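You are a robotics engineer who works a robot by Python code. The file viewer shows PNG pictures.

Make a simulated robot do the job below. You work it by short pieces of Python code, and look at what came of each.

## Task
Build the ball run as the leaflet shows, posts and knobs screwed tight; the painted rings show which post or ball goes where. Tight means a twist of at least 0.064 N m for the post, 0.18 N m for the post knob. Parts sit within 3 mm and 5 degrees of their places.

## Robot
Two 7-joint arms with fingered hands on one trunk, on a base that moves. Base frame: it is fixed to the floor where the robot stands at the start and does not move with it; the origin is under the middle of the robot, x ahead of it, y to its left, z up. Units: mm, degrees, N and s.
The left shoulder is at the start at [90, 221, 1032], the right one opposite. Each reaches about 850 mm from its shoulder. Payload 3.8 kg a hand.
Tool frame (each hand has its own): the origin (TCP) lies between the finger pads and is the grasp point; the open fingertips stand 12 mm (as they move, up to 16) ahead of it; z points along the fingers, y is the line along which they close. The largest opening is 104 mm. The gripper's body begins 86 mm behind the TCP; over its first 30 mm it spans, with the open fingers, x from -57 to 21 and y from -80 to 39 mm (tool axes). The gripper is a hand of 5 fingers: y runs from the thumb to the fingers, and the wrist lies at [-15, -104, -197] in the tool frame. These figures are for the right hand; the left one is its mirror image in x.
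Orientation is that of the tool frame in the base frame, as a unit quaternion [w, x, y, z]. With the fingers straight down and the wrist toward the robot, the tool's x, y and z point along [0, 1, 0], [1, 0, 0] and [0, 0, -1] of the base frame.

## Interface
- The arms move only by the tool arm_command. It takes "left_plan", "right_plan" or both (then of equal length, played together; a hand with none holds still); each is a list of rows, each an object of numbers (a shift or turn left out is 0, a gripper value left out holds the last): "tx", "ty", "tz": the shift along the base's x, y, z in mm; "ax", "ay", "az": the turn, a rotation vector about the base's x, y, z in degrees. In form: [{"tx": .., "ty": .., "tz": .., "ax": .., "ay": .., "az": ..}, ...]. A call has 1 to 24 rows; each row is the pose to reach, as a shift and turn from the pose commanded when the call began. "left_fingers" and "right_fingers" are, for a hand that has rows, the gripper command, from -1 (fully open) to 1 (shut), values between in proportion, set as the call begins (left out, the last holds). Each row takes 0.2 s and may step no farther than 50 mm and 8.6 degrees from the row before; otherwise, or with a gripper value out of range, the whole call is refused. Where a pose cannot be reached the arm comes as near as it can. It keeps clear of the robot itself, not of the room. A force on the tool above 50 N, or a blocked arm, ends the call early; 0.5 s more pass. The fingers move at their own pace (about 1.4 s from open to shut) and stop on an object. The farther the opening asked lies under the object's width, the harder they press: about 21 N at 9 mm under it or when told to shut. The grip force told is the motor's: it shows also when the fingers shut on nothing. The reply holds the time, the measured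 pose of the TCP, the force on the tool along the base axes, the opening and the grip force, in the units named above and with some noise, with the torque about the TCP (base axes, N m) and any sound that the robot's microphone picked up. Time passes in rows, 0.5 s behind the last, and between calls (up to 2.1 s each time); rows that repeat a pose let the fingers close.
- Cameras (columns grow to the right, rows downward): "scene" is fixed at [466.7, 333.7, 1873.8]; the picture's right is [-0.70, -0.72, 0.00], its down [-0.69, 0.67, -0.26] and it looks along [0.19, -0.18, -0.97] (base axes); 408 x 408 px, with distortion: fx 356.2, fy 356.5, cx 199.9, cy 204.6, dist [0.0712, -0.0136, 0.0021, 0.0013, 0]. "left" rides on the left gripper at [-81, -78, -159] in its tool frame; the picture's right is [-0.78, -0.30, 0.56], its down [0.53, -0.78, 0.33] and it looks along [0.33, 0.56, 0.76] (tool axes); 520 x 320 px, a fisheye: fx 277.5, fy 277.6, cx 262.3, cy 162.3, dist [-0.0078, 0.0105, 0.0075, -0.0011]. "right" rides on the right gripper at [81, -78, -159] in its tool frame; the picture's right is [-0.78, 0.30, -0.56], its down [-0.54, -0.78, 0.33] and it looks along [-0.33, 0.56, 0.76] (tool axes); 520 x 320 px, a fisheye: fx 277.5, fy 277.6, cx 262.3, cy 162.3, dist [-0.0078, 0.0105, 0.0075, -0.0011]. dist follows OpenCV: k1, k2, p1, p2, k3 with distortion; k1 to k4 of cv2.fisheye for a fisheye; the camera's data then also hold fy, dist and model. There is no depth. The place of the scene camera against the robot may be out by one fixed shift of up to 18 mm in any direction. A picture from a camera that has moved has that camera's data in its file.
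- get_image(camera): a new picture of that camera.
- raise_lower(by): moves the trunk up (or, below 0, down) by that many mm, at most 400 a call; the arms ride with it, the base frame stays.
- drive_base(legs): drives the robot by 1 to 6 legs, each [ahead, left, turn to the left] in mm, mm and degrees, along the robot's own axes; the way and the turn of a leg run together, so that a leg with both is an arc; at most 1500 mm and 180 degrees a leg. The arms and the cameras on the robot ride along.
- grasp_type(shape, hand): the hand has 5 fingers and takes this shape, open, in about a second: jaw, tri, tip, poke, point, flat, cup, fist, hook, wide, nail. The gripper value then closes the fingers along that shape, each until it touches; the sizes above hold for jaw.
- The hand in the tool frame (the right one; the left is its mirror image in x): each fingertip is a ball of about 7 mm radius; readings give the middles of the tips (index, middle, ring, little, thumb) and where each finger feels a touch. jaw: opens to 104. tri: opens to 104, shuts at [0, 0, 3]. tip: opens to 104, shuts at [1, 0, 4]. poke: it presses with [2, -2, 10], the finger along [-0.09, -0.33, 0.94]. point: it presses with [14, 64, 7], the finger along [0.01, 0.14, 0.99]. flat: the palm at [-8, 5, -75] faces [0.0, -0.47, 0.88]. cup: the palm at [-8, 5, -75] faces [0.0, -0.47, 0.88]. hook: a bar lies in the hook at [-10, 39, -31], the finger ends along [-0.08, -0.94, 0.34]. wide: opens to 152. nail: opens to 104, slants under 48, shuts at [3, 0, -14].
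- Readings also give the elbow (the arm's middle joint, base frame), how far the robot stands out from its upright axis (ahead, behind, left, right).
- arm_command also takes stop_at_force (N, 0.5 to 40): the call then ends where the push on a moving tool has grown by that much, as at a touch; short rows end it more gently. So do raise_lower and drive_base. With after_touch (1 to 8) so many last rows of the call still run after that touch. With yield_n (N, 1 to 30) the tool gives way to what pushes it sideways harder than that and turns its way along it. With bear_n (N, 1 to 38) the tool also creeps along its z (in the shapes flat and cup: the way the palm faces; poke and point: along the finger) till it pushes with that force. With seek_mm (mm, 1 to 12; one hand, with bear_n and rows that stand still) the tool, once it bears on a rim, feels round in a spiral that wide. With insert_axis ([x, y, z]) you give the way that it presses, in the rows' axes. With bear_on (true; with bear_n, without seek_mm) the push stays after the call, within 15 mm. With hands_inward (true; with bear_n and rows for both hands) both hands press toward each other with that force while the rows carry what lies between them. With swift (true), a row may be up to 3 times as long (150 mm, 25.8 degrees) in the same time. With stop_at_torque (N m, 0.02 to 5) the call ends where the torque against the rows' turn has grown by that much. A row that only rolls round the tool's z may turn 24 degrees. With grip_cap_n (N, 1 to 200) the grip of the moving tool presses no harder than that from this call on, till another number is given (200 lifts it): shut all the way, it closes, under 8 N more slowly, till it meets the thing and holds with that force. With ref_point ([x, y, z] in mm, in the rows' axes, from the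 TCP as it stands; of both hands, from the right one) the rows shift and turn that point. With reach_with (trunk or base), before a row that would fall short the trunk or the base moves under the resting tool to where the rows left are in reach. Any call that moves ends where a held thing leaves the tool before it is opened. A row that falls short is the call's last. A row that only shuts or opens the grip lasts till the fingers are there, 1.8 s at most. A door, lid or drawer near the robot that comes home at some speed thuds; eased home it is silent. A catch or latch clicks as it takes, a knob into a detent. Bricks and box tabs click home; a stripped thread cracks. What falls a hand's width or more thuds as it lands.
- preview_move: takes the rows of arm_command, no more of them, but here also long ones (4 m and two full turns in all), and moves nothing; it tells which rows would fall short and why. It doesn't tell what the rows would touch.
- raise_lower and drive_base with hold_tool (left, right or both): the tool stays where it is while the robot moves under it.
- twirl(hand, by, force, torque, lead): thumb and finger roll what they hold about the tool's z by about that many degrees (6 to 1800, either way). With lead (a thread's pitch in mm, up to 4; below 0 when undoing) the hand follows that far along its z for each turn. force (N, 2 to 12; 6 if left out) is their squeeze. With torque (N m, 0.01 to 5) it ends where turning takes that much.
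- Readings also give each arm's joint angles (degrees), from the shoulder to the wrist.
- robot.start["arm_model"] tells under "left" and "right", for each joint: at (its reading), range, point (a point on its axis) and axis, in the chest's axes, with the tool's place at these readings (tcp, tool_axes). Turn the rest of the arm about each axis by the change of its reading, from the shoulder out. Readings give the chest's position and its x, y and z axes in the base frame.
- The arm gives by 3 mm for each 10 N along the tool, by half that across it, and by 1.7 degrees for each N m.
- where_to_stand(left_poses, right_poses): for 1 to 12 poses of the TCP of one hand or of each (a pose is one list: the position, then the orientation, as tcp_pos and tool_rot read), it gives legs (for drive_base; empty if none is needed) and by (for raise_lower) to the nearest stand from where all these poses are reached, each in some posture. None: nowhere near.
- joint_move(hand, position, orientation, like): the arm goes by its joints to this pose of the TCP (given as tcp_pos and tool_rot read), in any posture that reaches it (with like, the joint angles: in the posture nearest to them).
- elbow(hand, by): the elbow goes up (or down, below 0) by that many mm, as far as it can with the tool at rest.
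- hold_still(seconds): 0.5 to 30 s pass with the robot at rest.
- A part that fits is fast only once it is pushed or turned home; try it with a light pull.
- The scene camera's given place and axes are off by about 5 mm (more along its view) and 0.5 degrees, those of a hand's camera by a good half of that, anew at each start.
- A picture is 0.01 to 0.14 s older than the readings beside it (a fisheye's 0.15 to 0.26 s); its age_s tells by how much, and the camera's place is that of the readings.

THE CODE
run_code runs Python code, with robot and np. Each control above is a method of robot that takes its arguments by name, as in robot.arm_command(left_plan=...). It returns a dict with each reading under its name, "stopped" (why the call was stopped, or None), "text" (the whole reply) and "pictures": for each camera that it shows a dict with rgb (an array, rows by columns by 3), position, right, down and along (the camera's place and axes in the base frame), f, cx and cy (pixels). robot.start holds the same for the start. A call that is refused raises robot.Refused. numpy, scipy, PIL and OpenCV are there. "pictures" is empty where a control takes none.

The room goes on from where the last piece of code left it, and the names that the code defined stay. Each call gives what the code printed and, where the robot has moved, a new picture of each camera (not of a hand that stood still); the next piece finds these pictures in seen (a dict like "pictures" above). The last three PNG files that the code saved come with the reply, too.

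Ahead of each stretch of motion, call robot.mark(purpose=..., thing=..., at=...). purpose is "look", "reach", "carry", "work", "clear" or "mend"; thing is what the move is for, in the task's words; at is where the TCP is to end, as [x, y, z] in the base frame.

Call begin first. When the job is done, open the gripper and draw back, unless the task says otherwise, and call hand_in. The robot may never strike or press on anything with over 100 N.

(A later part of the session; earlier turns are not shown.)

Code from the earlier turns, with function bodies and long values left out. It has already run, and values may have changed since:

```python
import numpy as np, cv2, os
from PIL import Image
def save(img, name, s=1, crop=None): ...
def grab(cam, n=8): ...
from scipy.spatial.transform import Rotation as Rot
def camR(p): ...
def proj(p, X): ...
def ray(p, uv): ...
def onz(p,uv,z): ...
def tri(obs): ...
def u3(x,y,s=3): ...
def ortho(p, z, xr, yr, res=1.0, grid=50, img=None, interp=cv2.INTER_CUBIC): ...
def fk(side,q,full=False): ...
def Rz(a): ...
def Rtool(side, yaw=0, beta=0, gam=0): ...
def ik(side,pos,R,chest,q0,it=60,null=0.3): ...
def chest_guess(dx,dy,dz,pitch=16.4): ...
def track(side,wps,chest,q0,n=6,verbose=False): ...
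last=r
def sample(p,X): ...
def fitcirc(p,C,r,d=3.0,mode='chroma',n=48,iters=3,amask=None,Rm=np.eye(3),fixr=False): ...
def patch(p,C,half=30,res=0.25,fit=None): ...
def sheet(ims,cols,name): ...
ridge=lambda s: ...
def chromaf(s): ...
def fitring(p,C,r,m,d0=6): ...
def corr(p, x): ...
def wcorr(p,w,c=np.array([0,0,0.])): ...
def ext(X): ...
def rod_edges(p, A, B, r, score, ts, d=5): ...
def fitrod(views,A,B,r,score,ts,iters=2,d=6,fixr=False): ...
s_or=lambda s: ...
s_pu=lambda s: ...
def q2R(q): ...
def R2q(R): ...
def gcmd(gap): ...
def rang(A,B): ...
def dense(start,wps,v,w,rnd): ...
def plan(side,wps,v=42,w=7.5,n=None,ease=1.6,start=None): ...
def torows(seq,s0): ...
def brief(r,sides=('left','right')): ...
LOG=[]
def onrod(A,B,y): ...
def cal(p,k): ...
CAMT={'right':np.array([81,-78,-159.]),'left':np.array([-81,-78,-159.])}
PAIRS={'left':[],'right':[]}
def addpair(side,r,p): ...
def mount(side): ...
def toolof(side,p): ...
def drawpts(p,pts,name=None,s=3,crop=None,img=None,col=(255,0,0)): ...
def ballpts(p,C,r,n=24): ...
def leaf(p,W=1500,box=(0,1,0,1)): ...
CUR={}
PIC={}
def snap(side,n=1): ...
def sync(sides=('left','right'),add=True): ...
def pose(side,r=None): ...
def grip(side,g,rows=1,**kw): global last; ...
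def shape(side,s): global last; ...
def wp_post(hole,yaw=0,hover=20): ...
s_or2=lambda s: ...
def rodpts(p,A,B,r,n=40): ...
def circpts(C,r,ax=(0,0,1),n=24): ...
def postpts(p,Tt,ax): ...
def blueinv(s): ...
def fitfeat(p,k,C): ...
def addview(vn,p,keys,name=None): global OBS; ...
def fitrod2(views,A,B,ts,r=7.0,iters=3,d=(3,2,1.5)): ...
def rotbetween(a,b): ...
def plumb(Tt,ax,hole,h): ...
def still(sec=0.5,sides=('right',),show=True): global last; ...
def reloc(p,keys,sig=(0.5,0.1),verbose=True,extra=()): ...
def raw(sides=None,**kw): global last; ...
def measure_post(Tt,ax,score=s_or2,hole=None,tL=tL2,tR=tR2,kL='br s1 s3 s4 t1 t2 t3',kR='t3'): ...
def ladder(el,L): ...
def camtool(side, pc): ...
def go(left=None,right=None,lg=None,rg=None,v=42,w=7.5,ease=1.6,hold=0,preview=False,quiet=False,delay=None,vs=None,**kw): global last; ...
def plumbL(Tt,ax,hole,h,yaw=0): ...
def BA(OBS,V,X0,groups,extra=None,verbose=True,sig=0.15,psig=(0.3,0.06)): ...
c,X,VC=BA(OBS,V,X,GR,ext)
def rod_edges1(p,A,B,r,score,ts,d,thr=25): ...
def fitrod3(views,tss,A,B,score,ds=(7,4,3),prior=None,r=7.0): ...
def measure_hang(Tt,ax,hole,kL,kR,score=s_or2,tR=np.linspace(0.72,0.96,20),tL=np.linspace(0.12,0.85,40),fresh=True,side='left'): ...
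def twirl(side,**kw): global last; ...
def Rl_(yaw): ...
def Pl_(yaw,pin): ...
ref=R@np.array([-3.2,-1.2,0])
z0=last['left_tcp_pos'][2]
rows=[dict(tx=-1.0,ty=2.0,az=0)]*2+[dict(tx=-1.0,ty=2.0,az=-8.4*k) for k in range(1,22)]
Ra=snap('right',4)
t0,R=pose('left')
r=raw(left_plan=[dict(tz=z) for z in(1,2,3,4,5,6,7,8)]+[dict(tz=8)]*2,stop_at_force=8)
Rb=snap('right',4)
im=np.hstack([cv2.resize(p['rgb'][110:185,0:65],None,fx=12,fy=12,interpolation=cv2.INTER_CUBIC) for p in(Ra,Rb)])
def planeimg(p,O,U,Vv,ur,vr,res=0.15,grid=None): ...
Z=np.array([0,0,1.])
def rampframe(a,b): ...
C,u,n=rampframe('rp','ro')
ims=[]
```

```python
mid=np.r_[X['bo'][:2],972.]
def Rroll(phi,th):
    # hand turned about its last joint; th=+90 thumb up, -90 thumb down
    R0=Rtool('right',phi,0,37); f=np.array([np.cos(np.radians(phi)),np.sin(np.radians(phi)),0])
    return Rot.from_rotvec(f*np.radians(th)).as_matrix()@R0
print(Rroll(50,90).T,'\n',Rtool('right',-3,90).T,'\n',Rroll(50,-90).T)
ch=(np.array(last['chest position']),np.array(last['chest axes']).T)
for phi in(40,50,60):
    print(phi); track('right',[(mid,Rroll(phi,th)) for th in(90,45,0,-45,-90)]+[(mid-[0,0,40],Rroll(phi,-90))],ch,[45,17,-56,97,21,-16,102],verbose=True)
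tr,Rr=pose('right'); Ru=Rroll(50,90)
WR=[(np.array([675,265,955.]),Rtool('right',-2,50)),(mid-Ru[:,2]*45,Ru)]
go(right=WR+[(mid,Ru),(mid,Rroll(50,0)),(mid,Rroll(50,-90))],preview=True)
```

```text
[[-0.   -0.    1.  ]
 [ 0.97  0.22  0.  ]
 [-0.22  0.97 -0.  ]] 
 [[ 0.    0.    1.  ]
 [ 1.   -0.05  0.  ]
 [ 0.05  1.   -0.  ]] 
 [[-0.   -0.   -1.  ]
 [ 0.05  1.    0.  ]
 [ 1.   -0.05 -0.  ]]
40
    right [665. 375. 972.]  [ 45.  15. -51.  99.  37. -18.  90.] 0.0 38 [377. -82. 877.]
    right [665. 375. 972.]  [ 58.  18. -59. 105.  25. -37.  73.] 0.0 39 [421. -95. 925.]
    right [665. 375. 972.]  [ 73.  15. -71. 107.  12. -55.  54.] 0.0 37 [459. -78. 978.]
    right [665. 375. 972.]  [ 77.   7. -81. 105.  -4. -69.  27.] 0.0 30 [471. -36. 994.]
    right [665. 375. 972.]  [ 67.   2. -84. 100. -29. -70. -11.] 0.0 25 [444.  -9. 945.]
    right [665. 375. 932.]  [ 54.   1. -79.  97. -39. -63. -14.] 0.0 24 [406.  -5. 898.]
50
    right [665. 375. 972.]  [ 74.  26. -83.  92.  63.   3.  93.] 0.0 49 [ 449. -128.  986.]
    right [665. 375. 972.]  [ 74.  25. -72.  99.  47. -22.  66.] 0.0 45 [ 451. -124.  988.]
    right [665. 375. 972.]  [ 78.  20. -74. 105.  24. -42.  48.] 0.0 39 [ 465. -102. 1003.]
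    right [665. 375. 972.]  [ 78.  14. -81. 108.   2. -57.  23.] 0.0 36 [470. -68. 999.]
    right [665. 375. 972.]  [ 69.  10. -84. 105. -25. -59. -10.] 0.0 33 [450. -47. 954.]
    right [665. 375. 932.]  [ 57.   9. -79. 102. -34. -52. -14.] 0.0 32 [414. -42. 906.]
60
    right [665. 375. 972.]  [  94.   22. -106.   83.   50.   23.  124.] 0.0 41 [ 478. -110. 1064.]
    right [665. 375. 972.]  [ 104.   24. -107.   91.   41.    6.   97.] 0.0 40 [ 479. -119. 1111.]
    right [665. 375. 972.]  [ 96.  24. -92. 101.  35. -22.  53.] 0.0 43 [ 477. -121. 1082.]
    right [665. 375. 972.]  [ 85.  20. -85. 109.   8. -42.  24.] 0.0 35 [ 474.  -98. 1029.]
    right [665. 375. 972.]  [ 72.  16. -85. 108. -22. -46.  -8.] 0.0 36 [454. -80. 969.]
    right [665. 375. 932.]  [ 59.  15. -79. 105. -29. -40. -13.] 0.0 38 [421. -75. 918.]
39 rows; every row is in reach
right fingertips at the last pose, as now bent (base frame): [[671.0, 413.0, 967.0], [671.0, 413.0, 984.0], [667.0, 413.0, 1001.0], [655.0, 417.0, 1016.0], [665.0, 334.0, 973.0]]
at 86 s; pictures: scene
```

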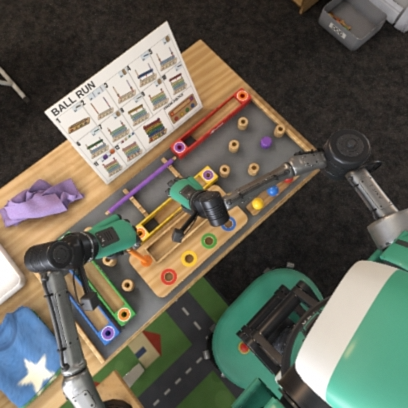

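```python
def Rroll(th,phi=45,gam=45):
    f=np.array([np.cos(np.radians(phi)),np.sin(np.radians(phi)),0])
    return Rot.from_rotvec(f*np.radians(th)).as_matrix()@Rtool('right',phi,0,gam)
Ru=Rroll(90); print(Ru.T)
tl,Rl=pose('left'); topz=1060+5.2; dz=mid[2]-(topz-143.5); print(dz)
robot.mark(purpose="mend", thing="orange post", at=mid.round().tolist())
shape('right','tip')
WR=[(np.array([675,265,950.]),Rtool('right',0,50)),(mid-Ru[:,2]*40,Ru)]
r=go(left=[(tl+[0,0,dz],Rl)],right=WR,vs={'left':(10,3),'right':(35,7.5)},rg=gcmd(36),hold=1)
print(r['right_fingertips'])
t,R=pose('left'); PINXY=np.array([-3.2,-1.6]); Tt=np.r_[(t+R@np.r_[PINXY,0])[:2],topz+dz]; ax=Z.copy()
Tt,ax=measure_hang(Tt,ax,X['bo'],'br bg bb t2 t3 go','t3',tR=np.r_[np.linspace(0.1,0.45,20)],tL=np.linspace(0.12,0.9,40))
Rc=cal(PIC['right'],'R'); drawpts(Rc,postpts(Rc,Tt,ax),'b.png',3,col=(0,255,255));
```

```text
[[-0.  0.  1.]
 [ 1. -0.  0.]
 [ 0.  1.  0.]]
50.299999999999955
stopped: None | clock 86.6
  right [690.9, 191.4, 892.3] [0.002, 0.707, 0.707, -0.001] F [0.1, -0.6, 0.0] M [-0.02, -0.01, 0.03] gap 96.7 grip 0.0 
     q [93.9, 26.5, -85.7, 101.5, 48.4, -83.5, 75.9] elbow [477.5, -122.6, 1074.9]
   > left_touch: [[-3.5, 5.1, 3.3], -, -, -, [-3.1, -7.8, 2.9]]
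   tips [[0.0, 58.1, 1.8], [-8.9, -3.1, -44.5], [-25.1, -7.6, -51.4], [-35.8, -9.1, -55.9], [0.0, -58.7, 2.2]]
stopped: None | clock 90.2
  left [666.0, 374.4, 1099.9] [0.003, 0.995, -0.1, 0.002] F [0.1, 0.3, -0.1] M [-0.01, 0.0, 0.02] gap 10.0 grip 12.0 
     q [115.8, 43.7, -81.2, 70.7, 130.4, -97.0, -63.9] elbow [424.1, 604.0, 1168.4]
  right [665.6, 334.9, 972.8] [-0.5, 0.499, 0.502, 0.499] F [-1.1, -0.5, 0.6] M [0.01, -0.02, -0.01] gap 36.5 grip 0.0 
     q [47.6, 25.2, -55.2, 105.2, 23.1, -15.9, 111.1] elbow [380.6, -121.7, 895.6]
   > left_touch: [[-2.0, 4.5, 4.5], -, -, -, [-2.1, -8.1, 1.5]]
   > left joints allow a turn about the tool's z of: [30.0, -220.0]
   > right joints allow a turn about the tool's z of: [160.0, -360.0]
  at left [ 665.98  375.   1098.94] err [0.01 0.8  1.95] [ 0.02  0.04 -0.02]
  at right [665.97 332.53 972.21] err [ 1.16 -2.33  0.21] [ 0.05 -0.14  0.21]
[[0.8, 25.6, 4.7], [-9.4, -4.0, -46.6], [-24.3, -6.4, -55.7], [-36.4, -7.7, -60.2], [0.0, -25.5, 3.2]]
reloc ['br', 'bg', 'bb', 't2', 't3', 'go'] before [0.35 0.61] x [ 0.3  -0.22  1.34  0.05 -0.05 -0.04] rms 0.07
reloc ['t3'] before [-0.7  -1.03] x [ 0.3   0.42 -0.28 -0.13  0.08 -0.02] rms 0.04
top [ 661.55  375.09 1115.49] tip [668.08 382.99 829.68] tip-hole [ 3.26  8.13 42.43] lean [-1.31 -1.58] [ 0.01 -0.13] 0.14 [80, 40] pin [-4.17 -0.85  2.42]
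at 90 s; pictures: scene, right, left, a.png, b.png
```

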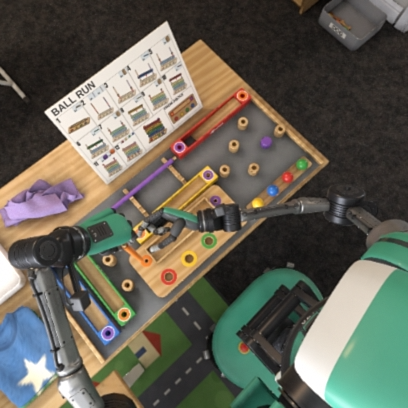

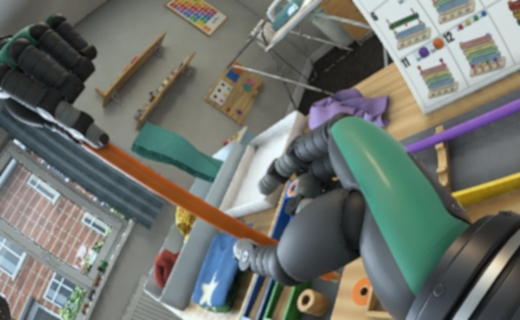

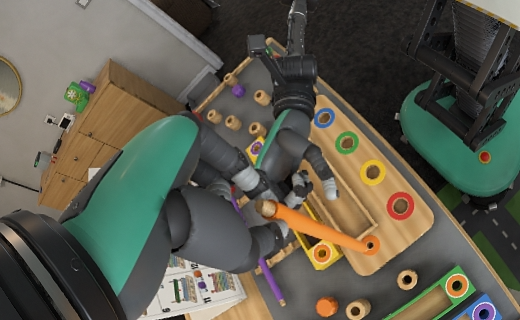

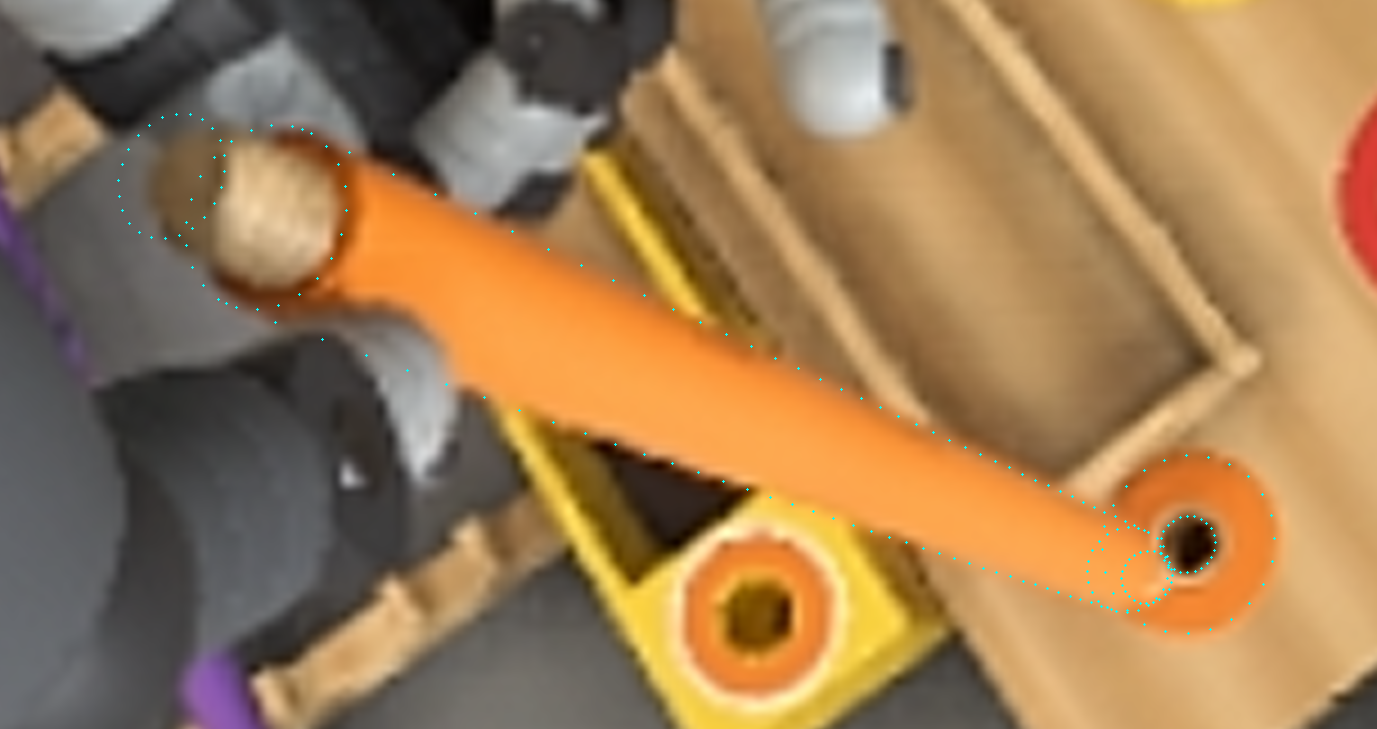

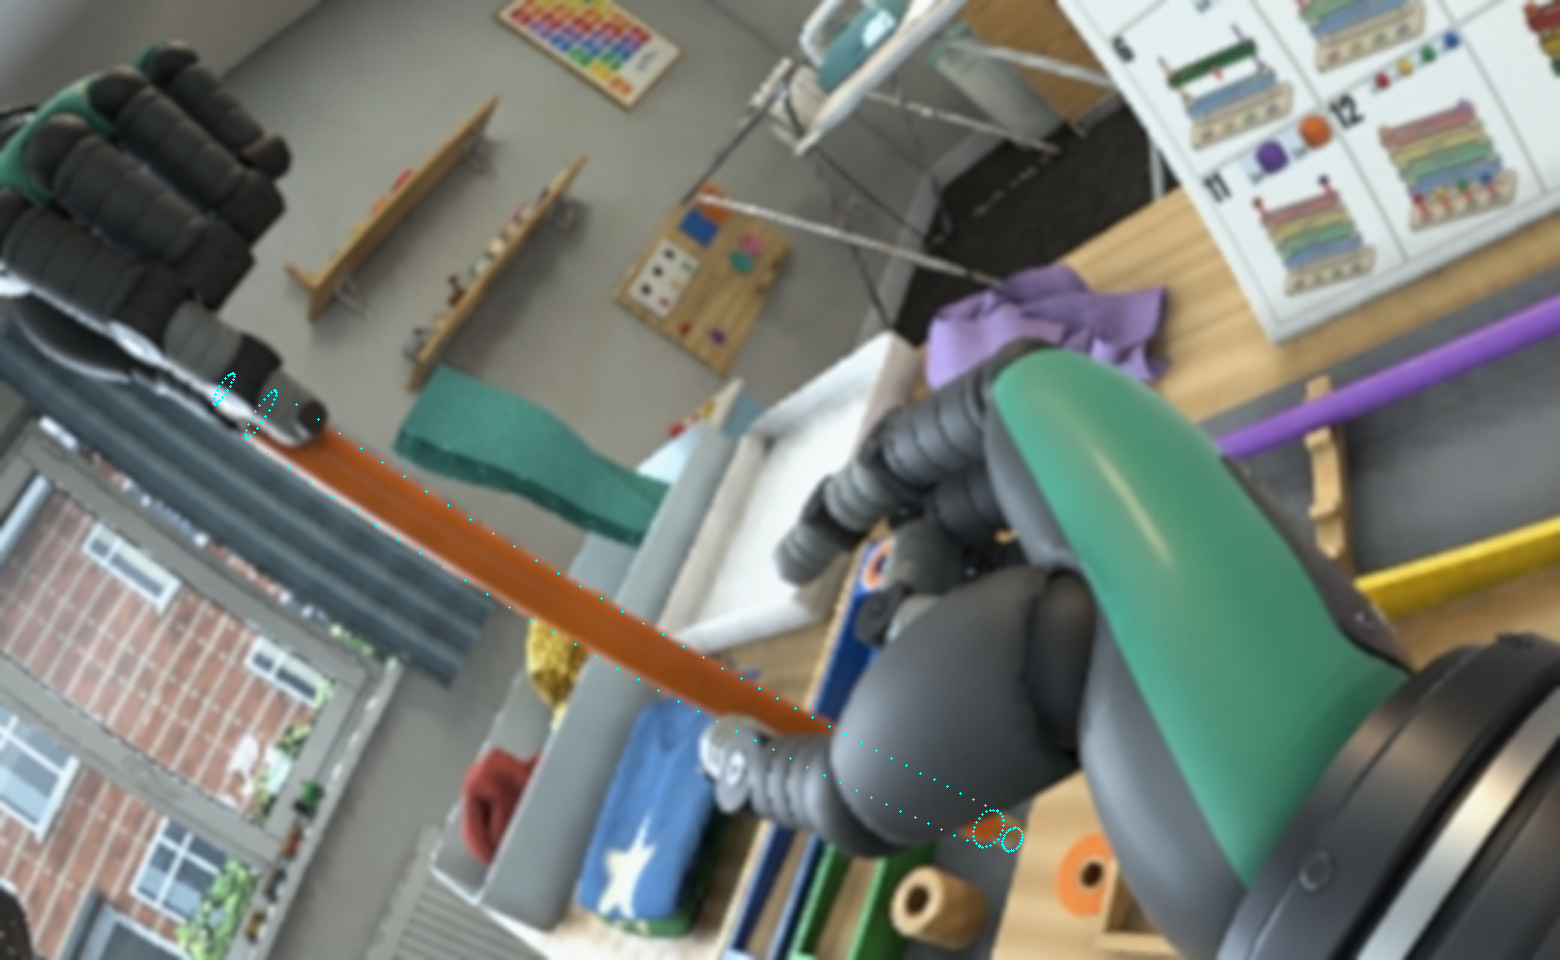

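```python
PV={'left':0.4,'right':0.4}
def meas(s):
    p=snap(s); t,R=np.array(last[s+'_tcp_pos'],float),q2R(last[s+'_tool_rot']); a=R.T@(p['position']-t)
    if np.linalg.norm(a-CAMT[s])<3.5 and (not PAIRS[s] or np.linalg.norm(a-PAIRS[s][-1][0])>0.3): PAIRS[s].append((a,R.T@camR(p).T))
    tc,Rc_=toolof(s,p)
    return 0.6*tc+0.4*t,Rot.from_matrix(np.array([Rc_,R])).mean([0.35,0.65]).as_matrix()
def sync(sides=('left','right'),pred=None,still=()):
    for s in sides:
        z,Rm=meas(s)
        if pred and s in pred and np.linalg.norm(pred[s][0]-z)<3.5:
            P=PV[s]+0.15; k=P/(P+0.35); PV[s]=P*(1-k); t0,R0_=pred[s]
            CUR[s]=(t0+k*(z-t0),Rot.from_matrix(np.array([R0_,Rm])).mean([1-k,k]).as_matrix())
        elif s in still and np.linalg.norm(CUR[s][0]-z)<2.5:
            CUR[s]=(CUR[s][0]+0.15*(z-CUR[s][0]),CUR[s][1])
        else: CUR[s]=(z,Rm); PV[s]=0.35
def go(left=None,right=None,lg=None,rg=None,v=42,w=7.5,ease=1.6,hold=0,preview=False,quiet=False,delay=None,vs=None,**kw):
    global last
    W={s:x for s,x in(('left',left),('right',right)) if x is not None}
    delay=delay or {}; vs=vs or {}
    n=max(len(plan(s,x,*vs.get(s,(v,w)),ease=ease))+delay.get(s,0) for s,x in W.items())
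    seqs={}
    for s,x in W.items():
        dl=delay.get(s,0); n0=len(plan(s,x,*vs.get(s,(v,w)),ease=ease)); m=min(n-dl,max(n0,int(n0*1.5)))
        q=[pose(s)]*dl+plan(s,x,*vs.get(s,(v,w)),m,ease); seqs[s]=q+[q[-1]]*(n-len(q)+hold)
    n+=hold
    if preview:
        idx=list(range(n)) if n<=24 else list(np.linspace(0,n-1,24).round().astype(int))
        r=robot.preview_move(**{s+'_plan':torows([q[i] for i in idx],pose(s)) for s,q in seqs.items()}); print(n,'rows;',r['text'].split('\nleft fingertips')[0].split('\nright fingertips')[0]); return r
    nc=int(np.ceil(n/24)); chunks=[(n*i//nc,n*(i+1)//nc) for i in range(nc)]
    ref={s:pose(s) for s in W}
    for a,b in chunks:
        args={s+'_plan':torows(q[a:b],ref[s]) for s,q in seqs.items()}
        if lg is not None and a==0: args['left_fingers']=lg
        if rg is not None and a==0: args['right_fingers']=rg
        r=robot.arm_command(**args,**kw); last=r; LOG.append(r)
        ref={s:q[b-1] for s,q in seqs.items()}
        if r['stopped']: break
    free=not r['stopped'] and 'bear_n' not in kw and 'yield_n' not in kw
    sync(pred=ref if free else None,still=[s for s in('left','right') if s not in W])
    if not quiet:
        brief(r,tuple(W))
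        for s in W:
            p,R=pose(s); print('  at',s,p,'err',p-W[s][-1][0],np.degrees(Rot.from_matrix(R@W[s][-1][1].T).as_rotvec()))
    return r
def grip(side,g,rows=1,**kw):
    global last
    r=robot.arm_command(**{side+'_plan':[dict(tx=0)]*rows,side+'_fingers':g},**kw); last=r; LOG.append(r); sync(still=('left','right')); brief(r,(side,)); print('   tips',r[side+'_fingertips']); return r
def shape(side,s):
    global last
    r=robot.grasp_type(shape=s,hand=side); last=r; LOG.append(r); sync(still=('left','right')); print('shape',side,s,r['stopped'],r[side+'_fingertips']); return r
def raw(sides=None,**kw):
    global last
    r=robot.arm_command(**kw); last=r; LOG.append(r)
    sides=sides or [s for s in('left','right') if s+'_plan' in kw]
    sync(still=[s for s in('left','right') if s not in sides]); brief(r,sides)
    for s in sides: print('  at',s,pose(s)[0])
    return r
sync(pred={'right':WR[-1]}); print(pose('right')[0],mount('right')[0],mount('left')[0])
Cm=Tt-ax*144.5; print(Cm)
Pr=Cm-Ru@np.array([0.3,-1.0,3.0])
r=go(right=[(Pr,Ru)],v=14,rg=gcmd(28),hold=1)
Tt,ax=measure_hang(Tt,ax,X['bo'],'br bg t2 t3 go','t3',tR=np.r_[np.linspace(0.1,0.45,20)],tL=np.linspace(0.12,0.9,40))
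t,R=pose('right'); print('post in right',R.T@(Tt-ax*144.5-t),r['right_fingertips'])
Lc=reloc(cal(PIC['left'],'L'),'br bg t2 t3 go',sig=(0.6,0.12))
drawpts(Lc,np.vstack([circpts(Tt-ax*144.5,7)]+[ballpts(Lc,t+R@np.array(r['right_fingertips'][i]),6.5) for i in(0,4)]),'a.png',12,(280,185,390,270),col=(0,255,255))
Rc=cal(PIC['right'],'R'); drawpts(Rc,postpts(Rc,Tt,ax),'b.png',3,col=(0,255,255));
```

```text
[665.43 334.01 972.27] [  80.73  -78.26 -157.87] [ -80.06  -78.18 -157.77]
[664.85 379.08 971.08]
stopped: None | clock 91.7
  right [664.0, 377.3, 971.6] [-0.5, 0.499, 0.502, 0.499] F [0.6, -0.1, 0.7] M [0.01, -0.02, 0.01] gap 27.2 grip 0.0 
     q [47.1, 16.9, -55.4, 100.4, 18.4, -17.9, 110.7] elbow [385.9, -82.6, 885.9]
   > left_touch: [[-4.1, 5.0, 4.5], -, -, -, [-2.7, -8.0, 2.3]]
   > right joints allow a turn about the tool's z of: [160.0, -360.0]
  at right [665.28 376.42 971.18] err [-0.57  0.34  0.4 ] [-0.03 -0.05  0.12]
reloc ['br', 'bg', 't2', 't3', 'go'] before [0.47 0.78] x [ 0.16 -0.28  1.04  0.08 -0.07 -0.03] rms 0.09
reloc ['t3'] before [-1.83 -0.19] x [ 0.82  0.05 -0.25 -0.04  0.19 -0.09] rms 0.05
top [ 661.32  375.32 1115.49] tip [667.64 383.72 829.69] tip-hole [ 2.82  8.86 42.44] lean [-1.26 -1.68] [-0.01 -0.11] 0.11 [80, 40] pin [-4.18 -0.77  2.51]
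post in right [-0.09 -0.75  3.14] [[-0.2, 21.0, 4.1], [-9.4, -4.0, -46.6], [-25.2, -6.5, -54.2], [-36.6, -9.3, -62.3], [0.2, -21.5, 2.5]]
reloc ['br', 'bg', 't2', 't3', 'go'] before [0.47 0.78] x [ 0.16 -0.28  1.04  0.08 -0.07 -0.03] rms 0.09
at 92 s; pictures: scene, right, a.png, b.png
```

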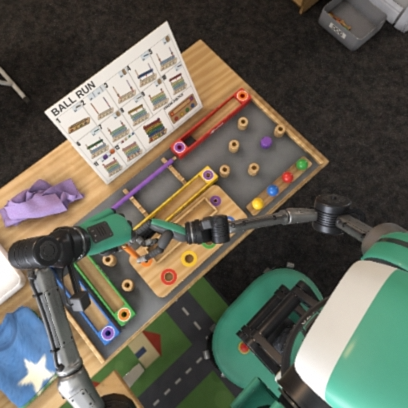

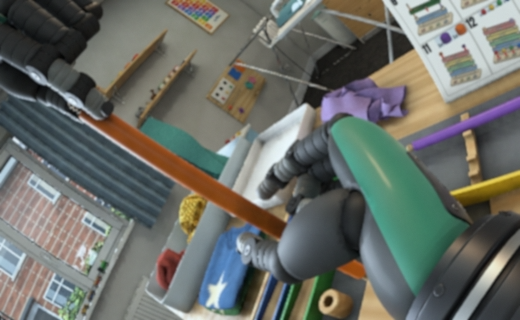

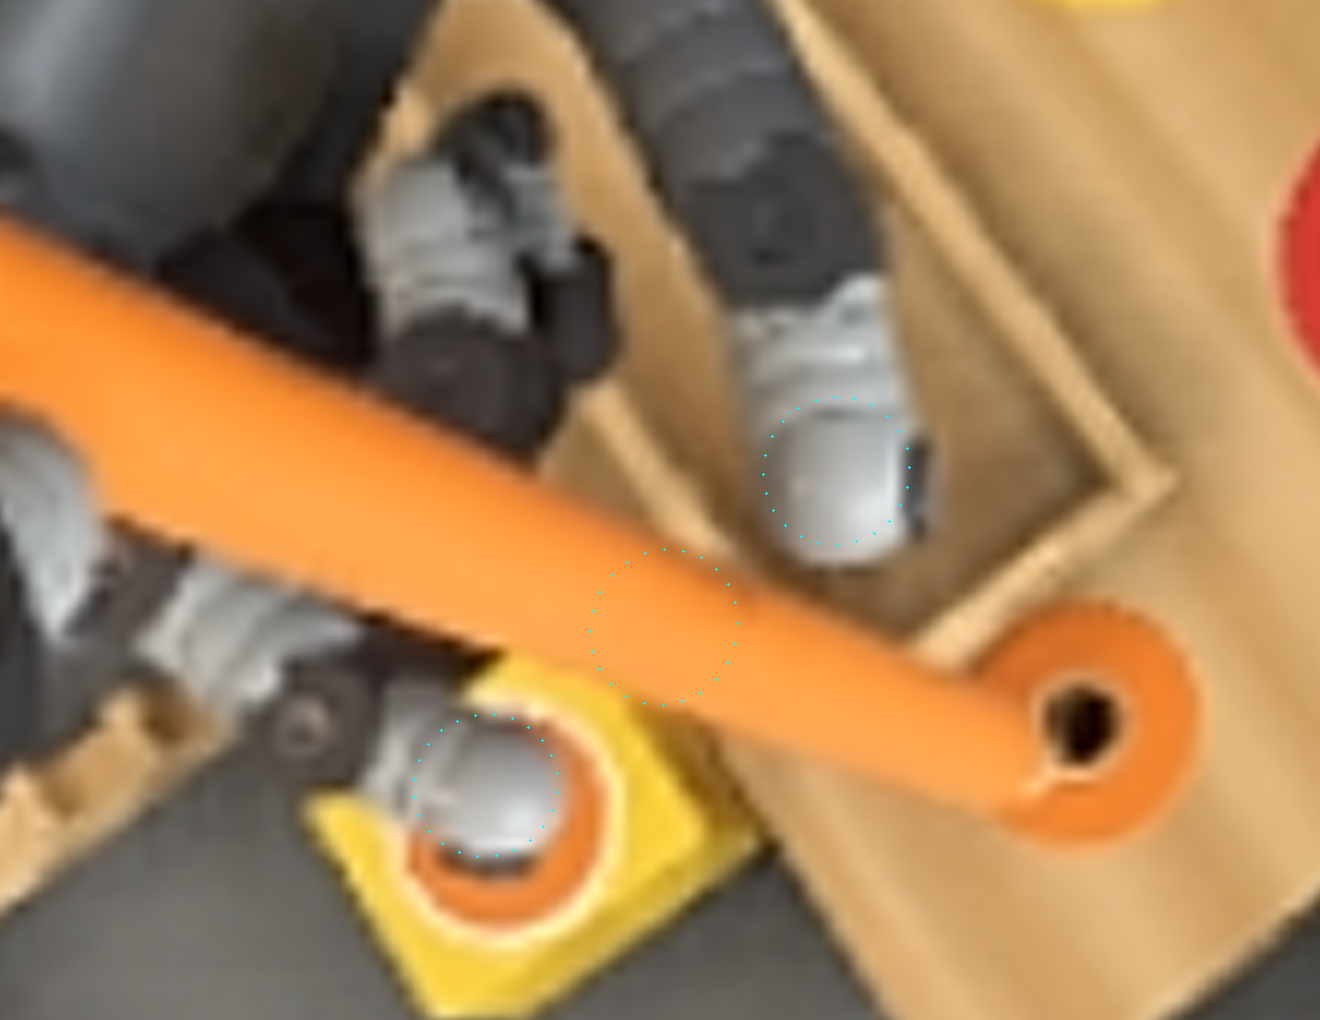

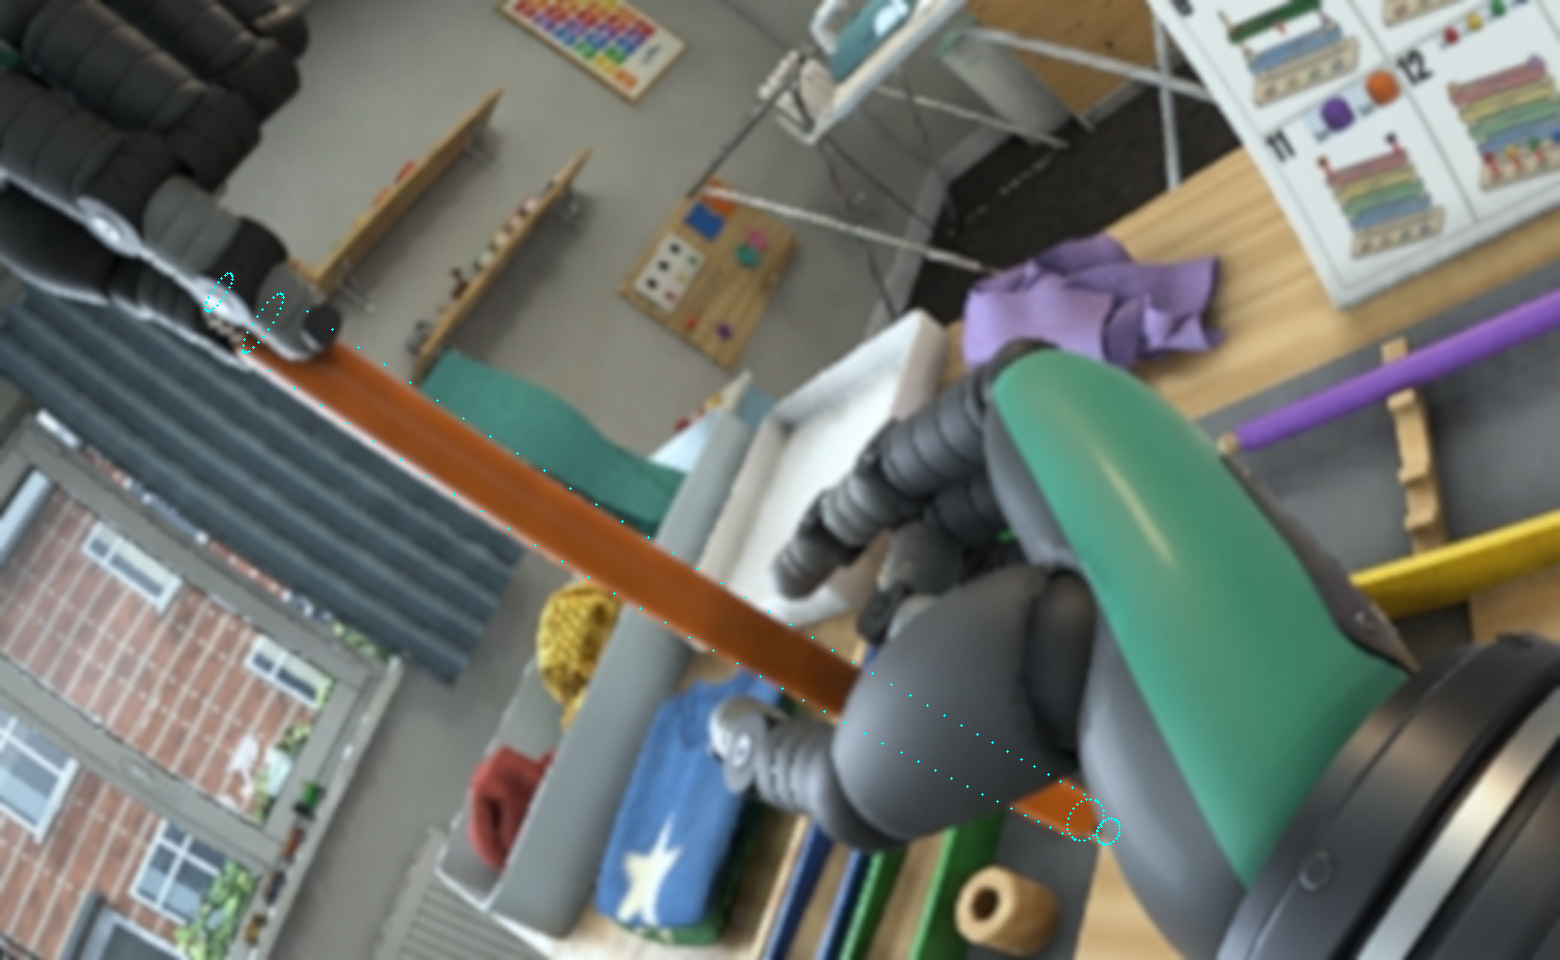

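```python
r=grip('right',1.0,grip_cap_n=10); print(r['left_grip_force'])
```

```text
stopped: None | clock 93.4
  right [664.2, 377.2, 971.7] [-0.5, 0.499, 0.502, 0.499] F [-0.6, 0.1, 0.3] M [0.01, 0.01, -0.02] gap 8.6 grip 10.2 
     q [47.1, 16.9, -55.4, 100.4, 18.4, -17.9, 110.7] elbow [385.9, -82.6, 885.9]
   > left_mean force: [-0.23, -0.12, -0.25]
   > left_touch: [[-3.0, 5.3, 4.3], -, -, -, [-3.2, -7.3, 2.1]]
   > right_mean force: [-0.03, -0.1, 0.09]
   > right_touch: [[0.5, 5.5, 3.8], -, -, -, [-0.6, -7.4, 3.3]]
   > right joints allow a turn about the tool's z of: [160.0, -360.0]
   tips [[0.7, 9.8, 4.2], [-9.3, -3.7, -51.4], [-24.7, -7.5, -59.9], [-35.7, -6.3, -66.3], [0.2, -13.3, 2.8]]
12.2
at 93 s; pictures: scene, right
```

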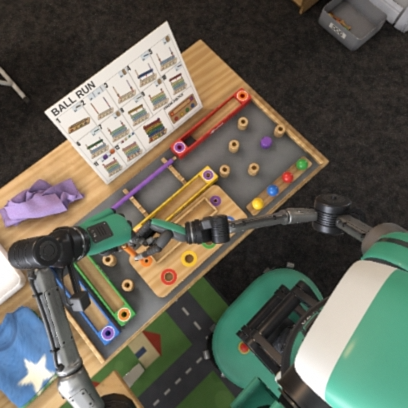

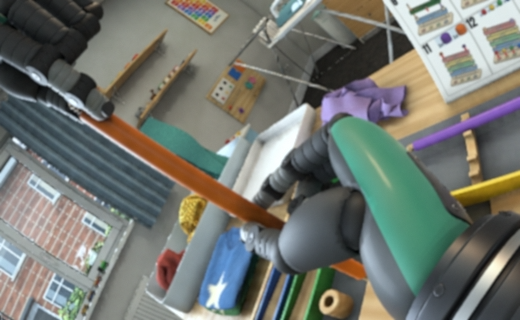

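```python
tr,Rr=pose('right'); foot_h=Rr.T@(Tt-ax*1.5-tr); up_h=-Rr.T@ax; print(foot_h,up_h)
Rd=Rroll(-90); Rd=rotbetween(Rd@up_h,Z)@Rd; Pd=X['bo']+[0,0,14]-Rd@foot_h; print(Pd)
tl,Rl=pose('left')
robot.mark(purpose="mend", thing="orange post", at=Pd.round().tolist())
r=go(left=[(tl+[0,0,52],Rtool('left',-90))],lg=gcmd(36),delay={'left':1},v=25)
print(r['right_touch'],r['right_grip_force'])
WR=[(tr,Rroll(0)),(tr+[0,0,-3],Rroll(-55)),(Pd,Rd)]
WL=[(np.r_[X['bo'][:2],1150],Rtool('left',-20)),(np.r_[X['bo'][:2],1135],Rtool('left',40))]
r=go(left=WL,right=WR,w=8.4,hold=0)
print(r['right_fingertips'])
```

```text
[142.74  -3.74  -1.16] [-1.    0.02  0.03]
[661.71 375.57 944.  ]
stopped: None | clock 95.9
  left [666.8, 372.2, 1151.4] [-0.002, 1.0, -0.002, 0.001] F [-0.3, -0.2, -0.2] M [0.02, -0.01, -0.01] gap 36.6 grip 0.1 
     q [120.8, 43.0, -79.6, 69.0, 128.4, -96.6, -51.7] elbow [415.0, 601.7, 1189.3]
   > right_touch: [[0.5, 4.7, 3.2], -, -, -, [0.2, -8.1, 3.3]]
   > left joints allow a turn about the tool's z of: [30.0, -200.0]
  at left [ 666.28  373.88 1151.38] err [ 0.36 -0.88  0.24] [ 0.11 -0.02 -0.14]
[[0.5, 4.7, 3.2], None, None, None, [0.2, -8.1, 3.3]] 10.0
stopped: None | clock 101.2
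  left [664.1, 374.0, 1133.6] [0.003, 0.423, 0.906, -0.001] F [0.6, 0.7, -0.4] M [0.02, 0.02, -0.01] gap 36.6 grip 0.0 
     q [142.7, 40.2, -103.8, 99.4, 86.2, -101.2, 91.1] elbow [385.6, 589.3, 1258.8]
  right [661.7, 375.1, 944.0] [0.719, 0.008, 0.695, 0.01] F [0.0, -0.4, 0.1] M [-0.03, -0.02, -0.02] gap 10.0 grip 10.3 
     q [98.5, 5.9, -114.4, 104.2, -21.7, -66.7, 26.1] elbow [500.5, -23.6, 1082.2]
   > right_touch: [[1.3, 4.9, 3.2], -, -, -, [1.3, -8.2, 3.3]]
   > left joints allow a turn about the tool's z of: [170.0, -70.0]
   > right joints allow a turn about the tool's z of: [110.0, -120.0]
  at left [ 664.73  374.5  1134.31] err [-0.09 -0.36 -0.69] [-0.13 -0.11 -0.03]
  at right [661.51 375.6  943.49] err [-0.2   0.03 -0.51] [ 0.12 -0.1   0.1 ]
[[0.7, 9.8, 4.2], [-8.1, -2.2, -57.9], [-25.5, -5.3, -64.1], [-37.2, -5.3, -70.6], [2.0, -12.8, 3.3]]
at 101 s; pictures: scene, right, left
```

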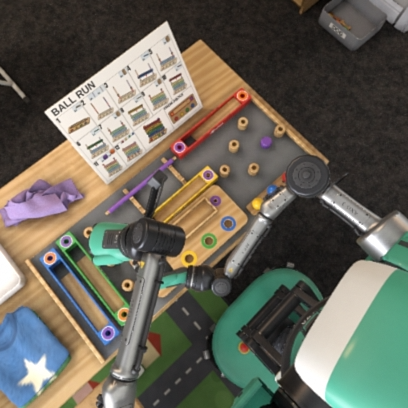

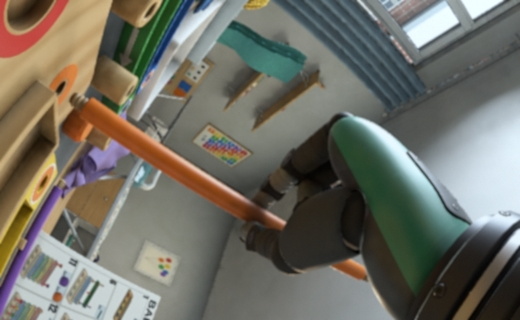

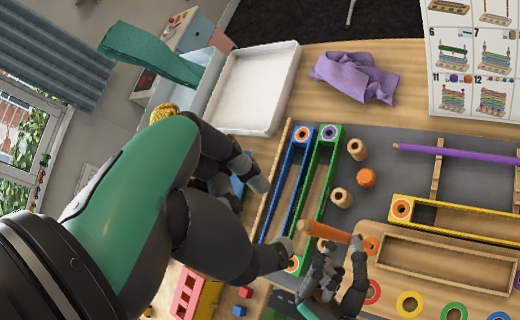

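```python
LEN=287.0
def postpts(p,Tt,ax): return np.vstack([rodpts(p,Tt-ax*15,Tt-ax*275,7),circpts(Tt,3.7,ax),circpts(Tt-ax*15,7,ax),circpts(Tt-ax*275,7,ax),circpts(Tt-ax*LEN,3.7,ax)])
def measure_mid(Tt,ax,hole,kL,kR,holder='right',score=s_or2,tR=np.linspace(0.55,0.98,30),tL=np.linspace(0.03,0.4,30),fresh=True,ds=(7,4,3)):
    if fresh: snap('left',3); snap('right',3)
    Lc,Rc=reloc(cal(PIC['left'],'L'),kL,sig=(0.6,0.12)),reloc(cal(PIC['right'],'R'),kR,sig=(0.6,0.12))
    t,R=camtool(holder,Rc if holder=='right' else Lc); tc=last[holder+'_touch']; pin=t+R@((np.array(tc[0])+np.array(tc[4]))/2)
    def pr(a,b):
        u=(b-a)/np.linalg.norm(b-a); return np.cross(pin-a,u)*0.6
    A,B,rr,e,n=fitrod3([Lc,Rc],[tL,tR],Tt-ax*15,Tt-ax*275,score,ds=ds,prior=pr)
    ax=(A-B)/np.linalg.norm(A-B); Tt=A+ax*15
    print('top',Tt,'tip-hole',Tt-ax*LEN-hole,'lean',np.degrees(ax[:2]),rr,round(e,2),n,'pin off',pr(A,B)/0.6)
    for p,nm in((Lc,'a.png'),(Rc,'b.png')):
        pts=np.vstack([postpts(p,Tt,ax),circpts(hole,16.7),circpts(hole,5.5)])
        uv=proj(p,pts if (p is Lc)!=(holder=='left') else np.vstack([circpts(hole,25),circpts(hole+[0,0,50],20)])); lo=np.maximum(uv.min(0)-12,0).astype(int); hi=np.minimum(uv.max(0)+12,[520,320]).astype(int)
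        drawpts(p,pts,nm,int(np.clip(1200/max(hi-lo),3,12)),(lo[0],lo[1],hi[0],hi[1]),col=(0,255,255))
    return Tt,ax
t,R=pose('right'); ax=R@up_h; Tt=t+R@foot_h+ax*LEN
Tt,ax=measure_mid(Tt,ax,X['bo'],'t1 t2 gp uo bg','')
```

```text
reloc ['t1', 't2', 'gp', 'uo', 'bg'] before [ 0.09 -0.12] x [ 0.19  0.16  0.78 -0.01 -0.01  0.01] rms 0.09
reloc: none
top [ 664.65  373.41 1087.73] tip-hole [ 1.66  2.24 13.52] lean [-0.36 -0.74] [0.18 0.05] 0.1 [60, 59] pin off [ 0.91 -1.27 -0.01]
at 101 s; pictures: a.png, b.png
```

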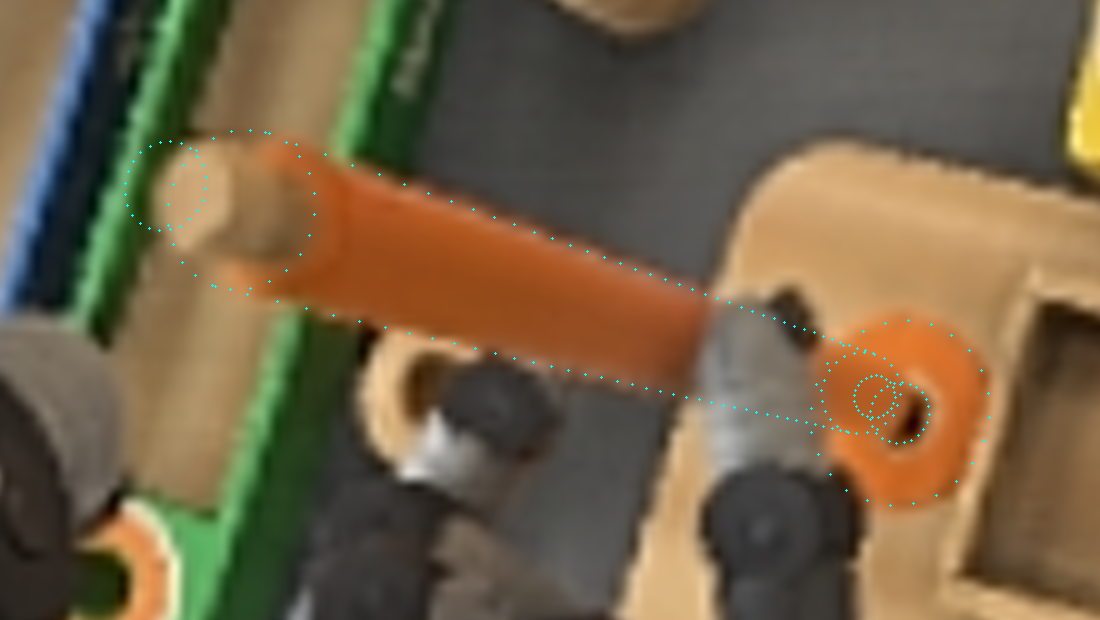

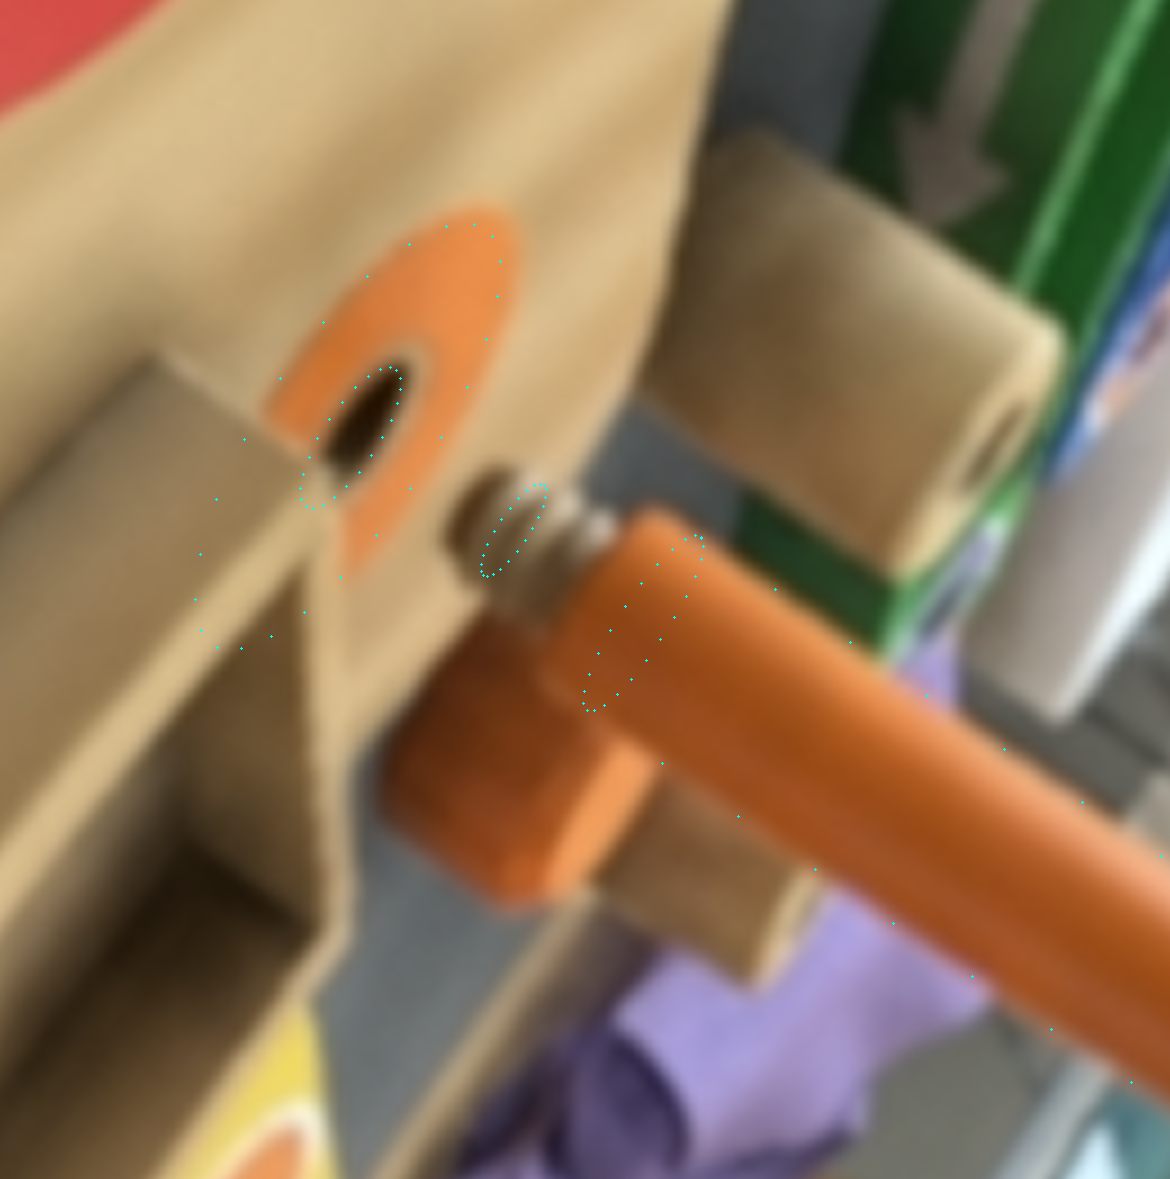

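```python
Tt=Tt-ax*3.3
t,R=pose('right'); Tt_h,ax_h=R.T@(Tt-t),R.T@ax
def plumb2(side,Tt,ax,hole,h):
    t,R=pose(side); D=rotbetween(ax,Z); return hole+[0,0,h]+D@(t-(Tt-ax*LEN)),D@R
P,Rn=plumb2('right',Tt,ax,X['bo'],3.5)
robot.mark(purpose="carry", thing="orange post", at=P.round().tolist())
r=go(right=[(P,Rn)],left=[(Pl_(40,X['bo']+[0,0,LEN+8]),Rl_(40))],vs={'right':(5,1.5),'left':(20,5)},hold=2)
t,R=pose('right'); Tt,ax=measure_mid(t+R@Tt_h,R@ax_h,X['bo'],'t1 t2 gp uo','bo')
```

```text
stopped: None | clock 102.6
  left [665.6, 375.8, 1084.2] [0.002, 0.423, 0.906, -0.001] F [0.4, 0.3, 0.5] M [0.01, 0.0, -0.02] gap 36.6 grip 0.0 
     q [138.5, 42.5, -105.4, 105.1, 82.6, -98.1, 95.6] elbow [389.7, 598.1, 1242.7]
  right [660.9, 375.0, 935.9] [0.717, 0.003, 0.697, 0.006] F [-0.6, -0.6, -0.1] M [-0.01, 0.0, 0.03] gap 10.0 grip 10.4 
     q [98.2, 5.9, -114.9, 104.1, -21.7, -66.6, 25.8] elbow [497.4, -22.8, 1079.7]
   > left_mean force: [0.24, 0.24, -0.23]
   > right_mean force: [-0.28, -0.02, -0.26]
   > right_touch: [[1.1, 5.5, 3.0], -, -, -, [0.7, -8.0, 3.1]]
   > left joints allow a turn about the tool's z of: [180.0, -80.0]
   > right joints allow a turn about the tool's z of: [110.0, -120.0]
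  at left [ 665.73  375.58 1084.59] err [ 0.54 -0.38 -0.65] [-0.12 -0.08 -0.04]
  at right [660.77 374.86 936.57] err [ 0.02 -0.33 -0.23] [ 0.06 -0.07  0.06]
reloc ['t1', 't2', 'gp', 'uo'] before [ 0.4  -0.78] x [-0.27  0.38 -0.03 -0.12 -0.05  0.01] rms 0.1
reloc ['bo'] before [2.6  0.29] x [-0.9  -0.05 -0.78  0.03 -0.15 -0.02] rms 0.04
top [ 663.75  372.19 1077.51] tip-hole [ 0.17 -2.66  3.27] lean [-0.25 -0.  ] [-0.    0.02] 0.1 [60, 58] pin off [-0.02 -0.39 -0.  ]
at 103 s; pictures: scene, right, left, a.png, b.png
```

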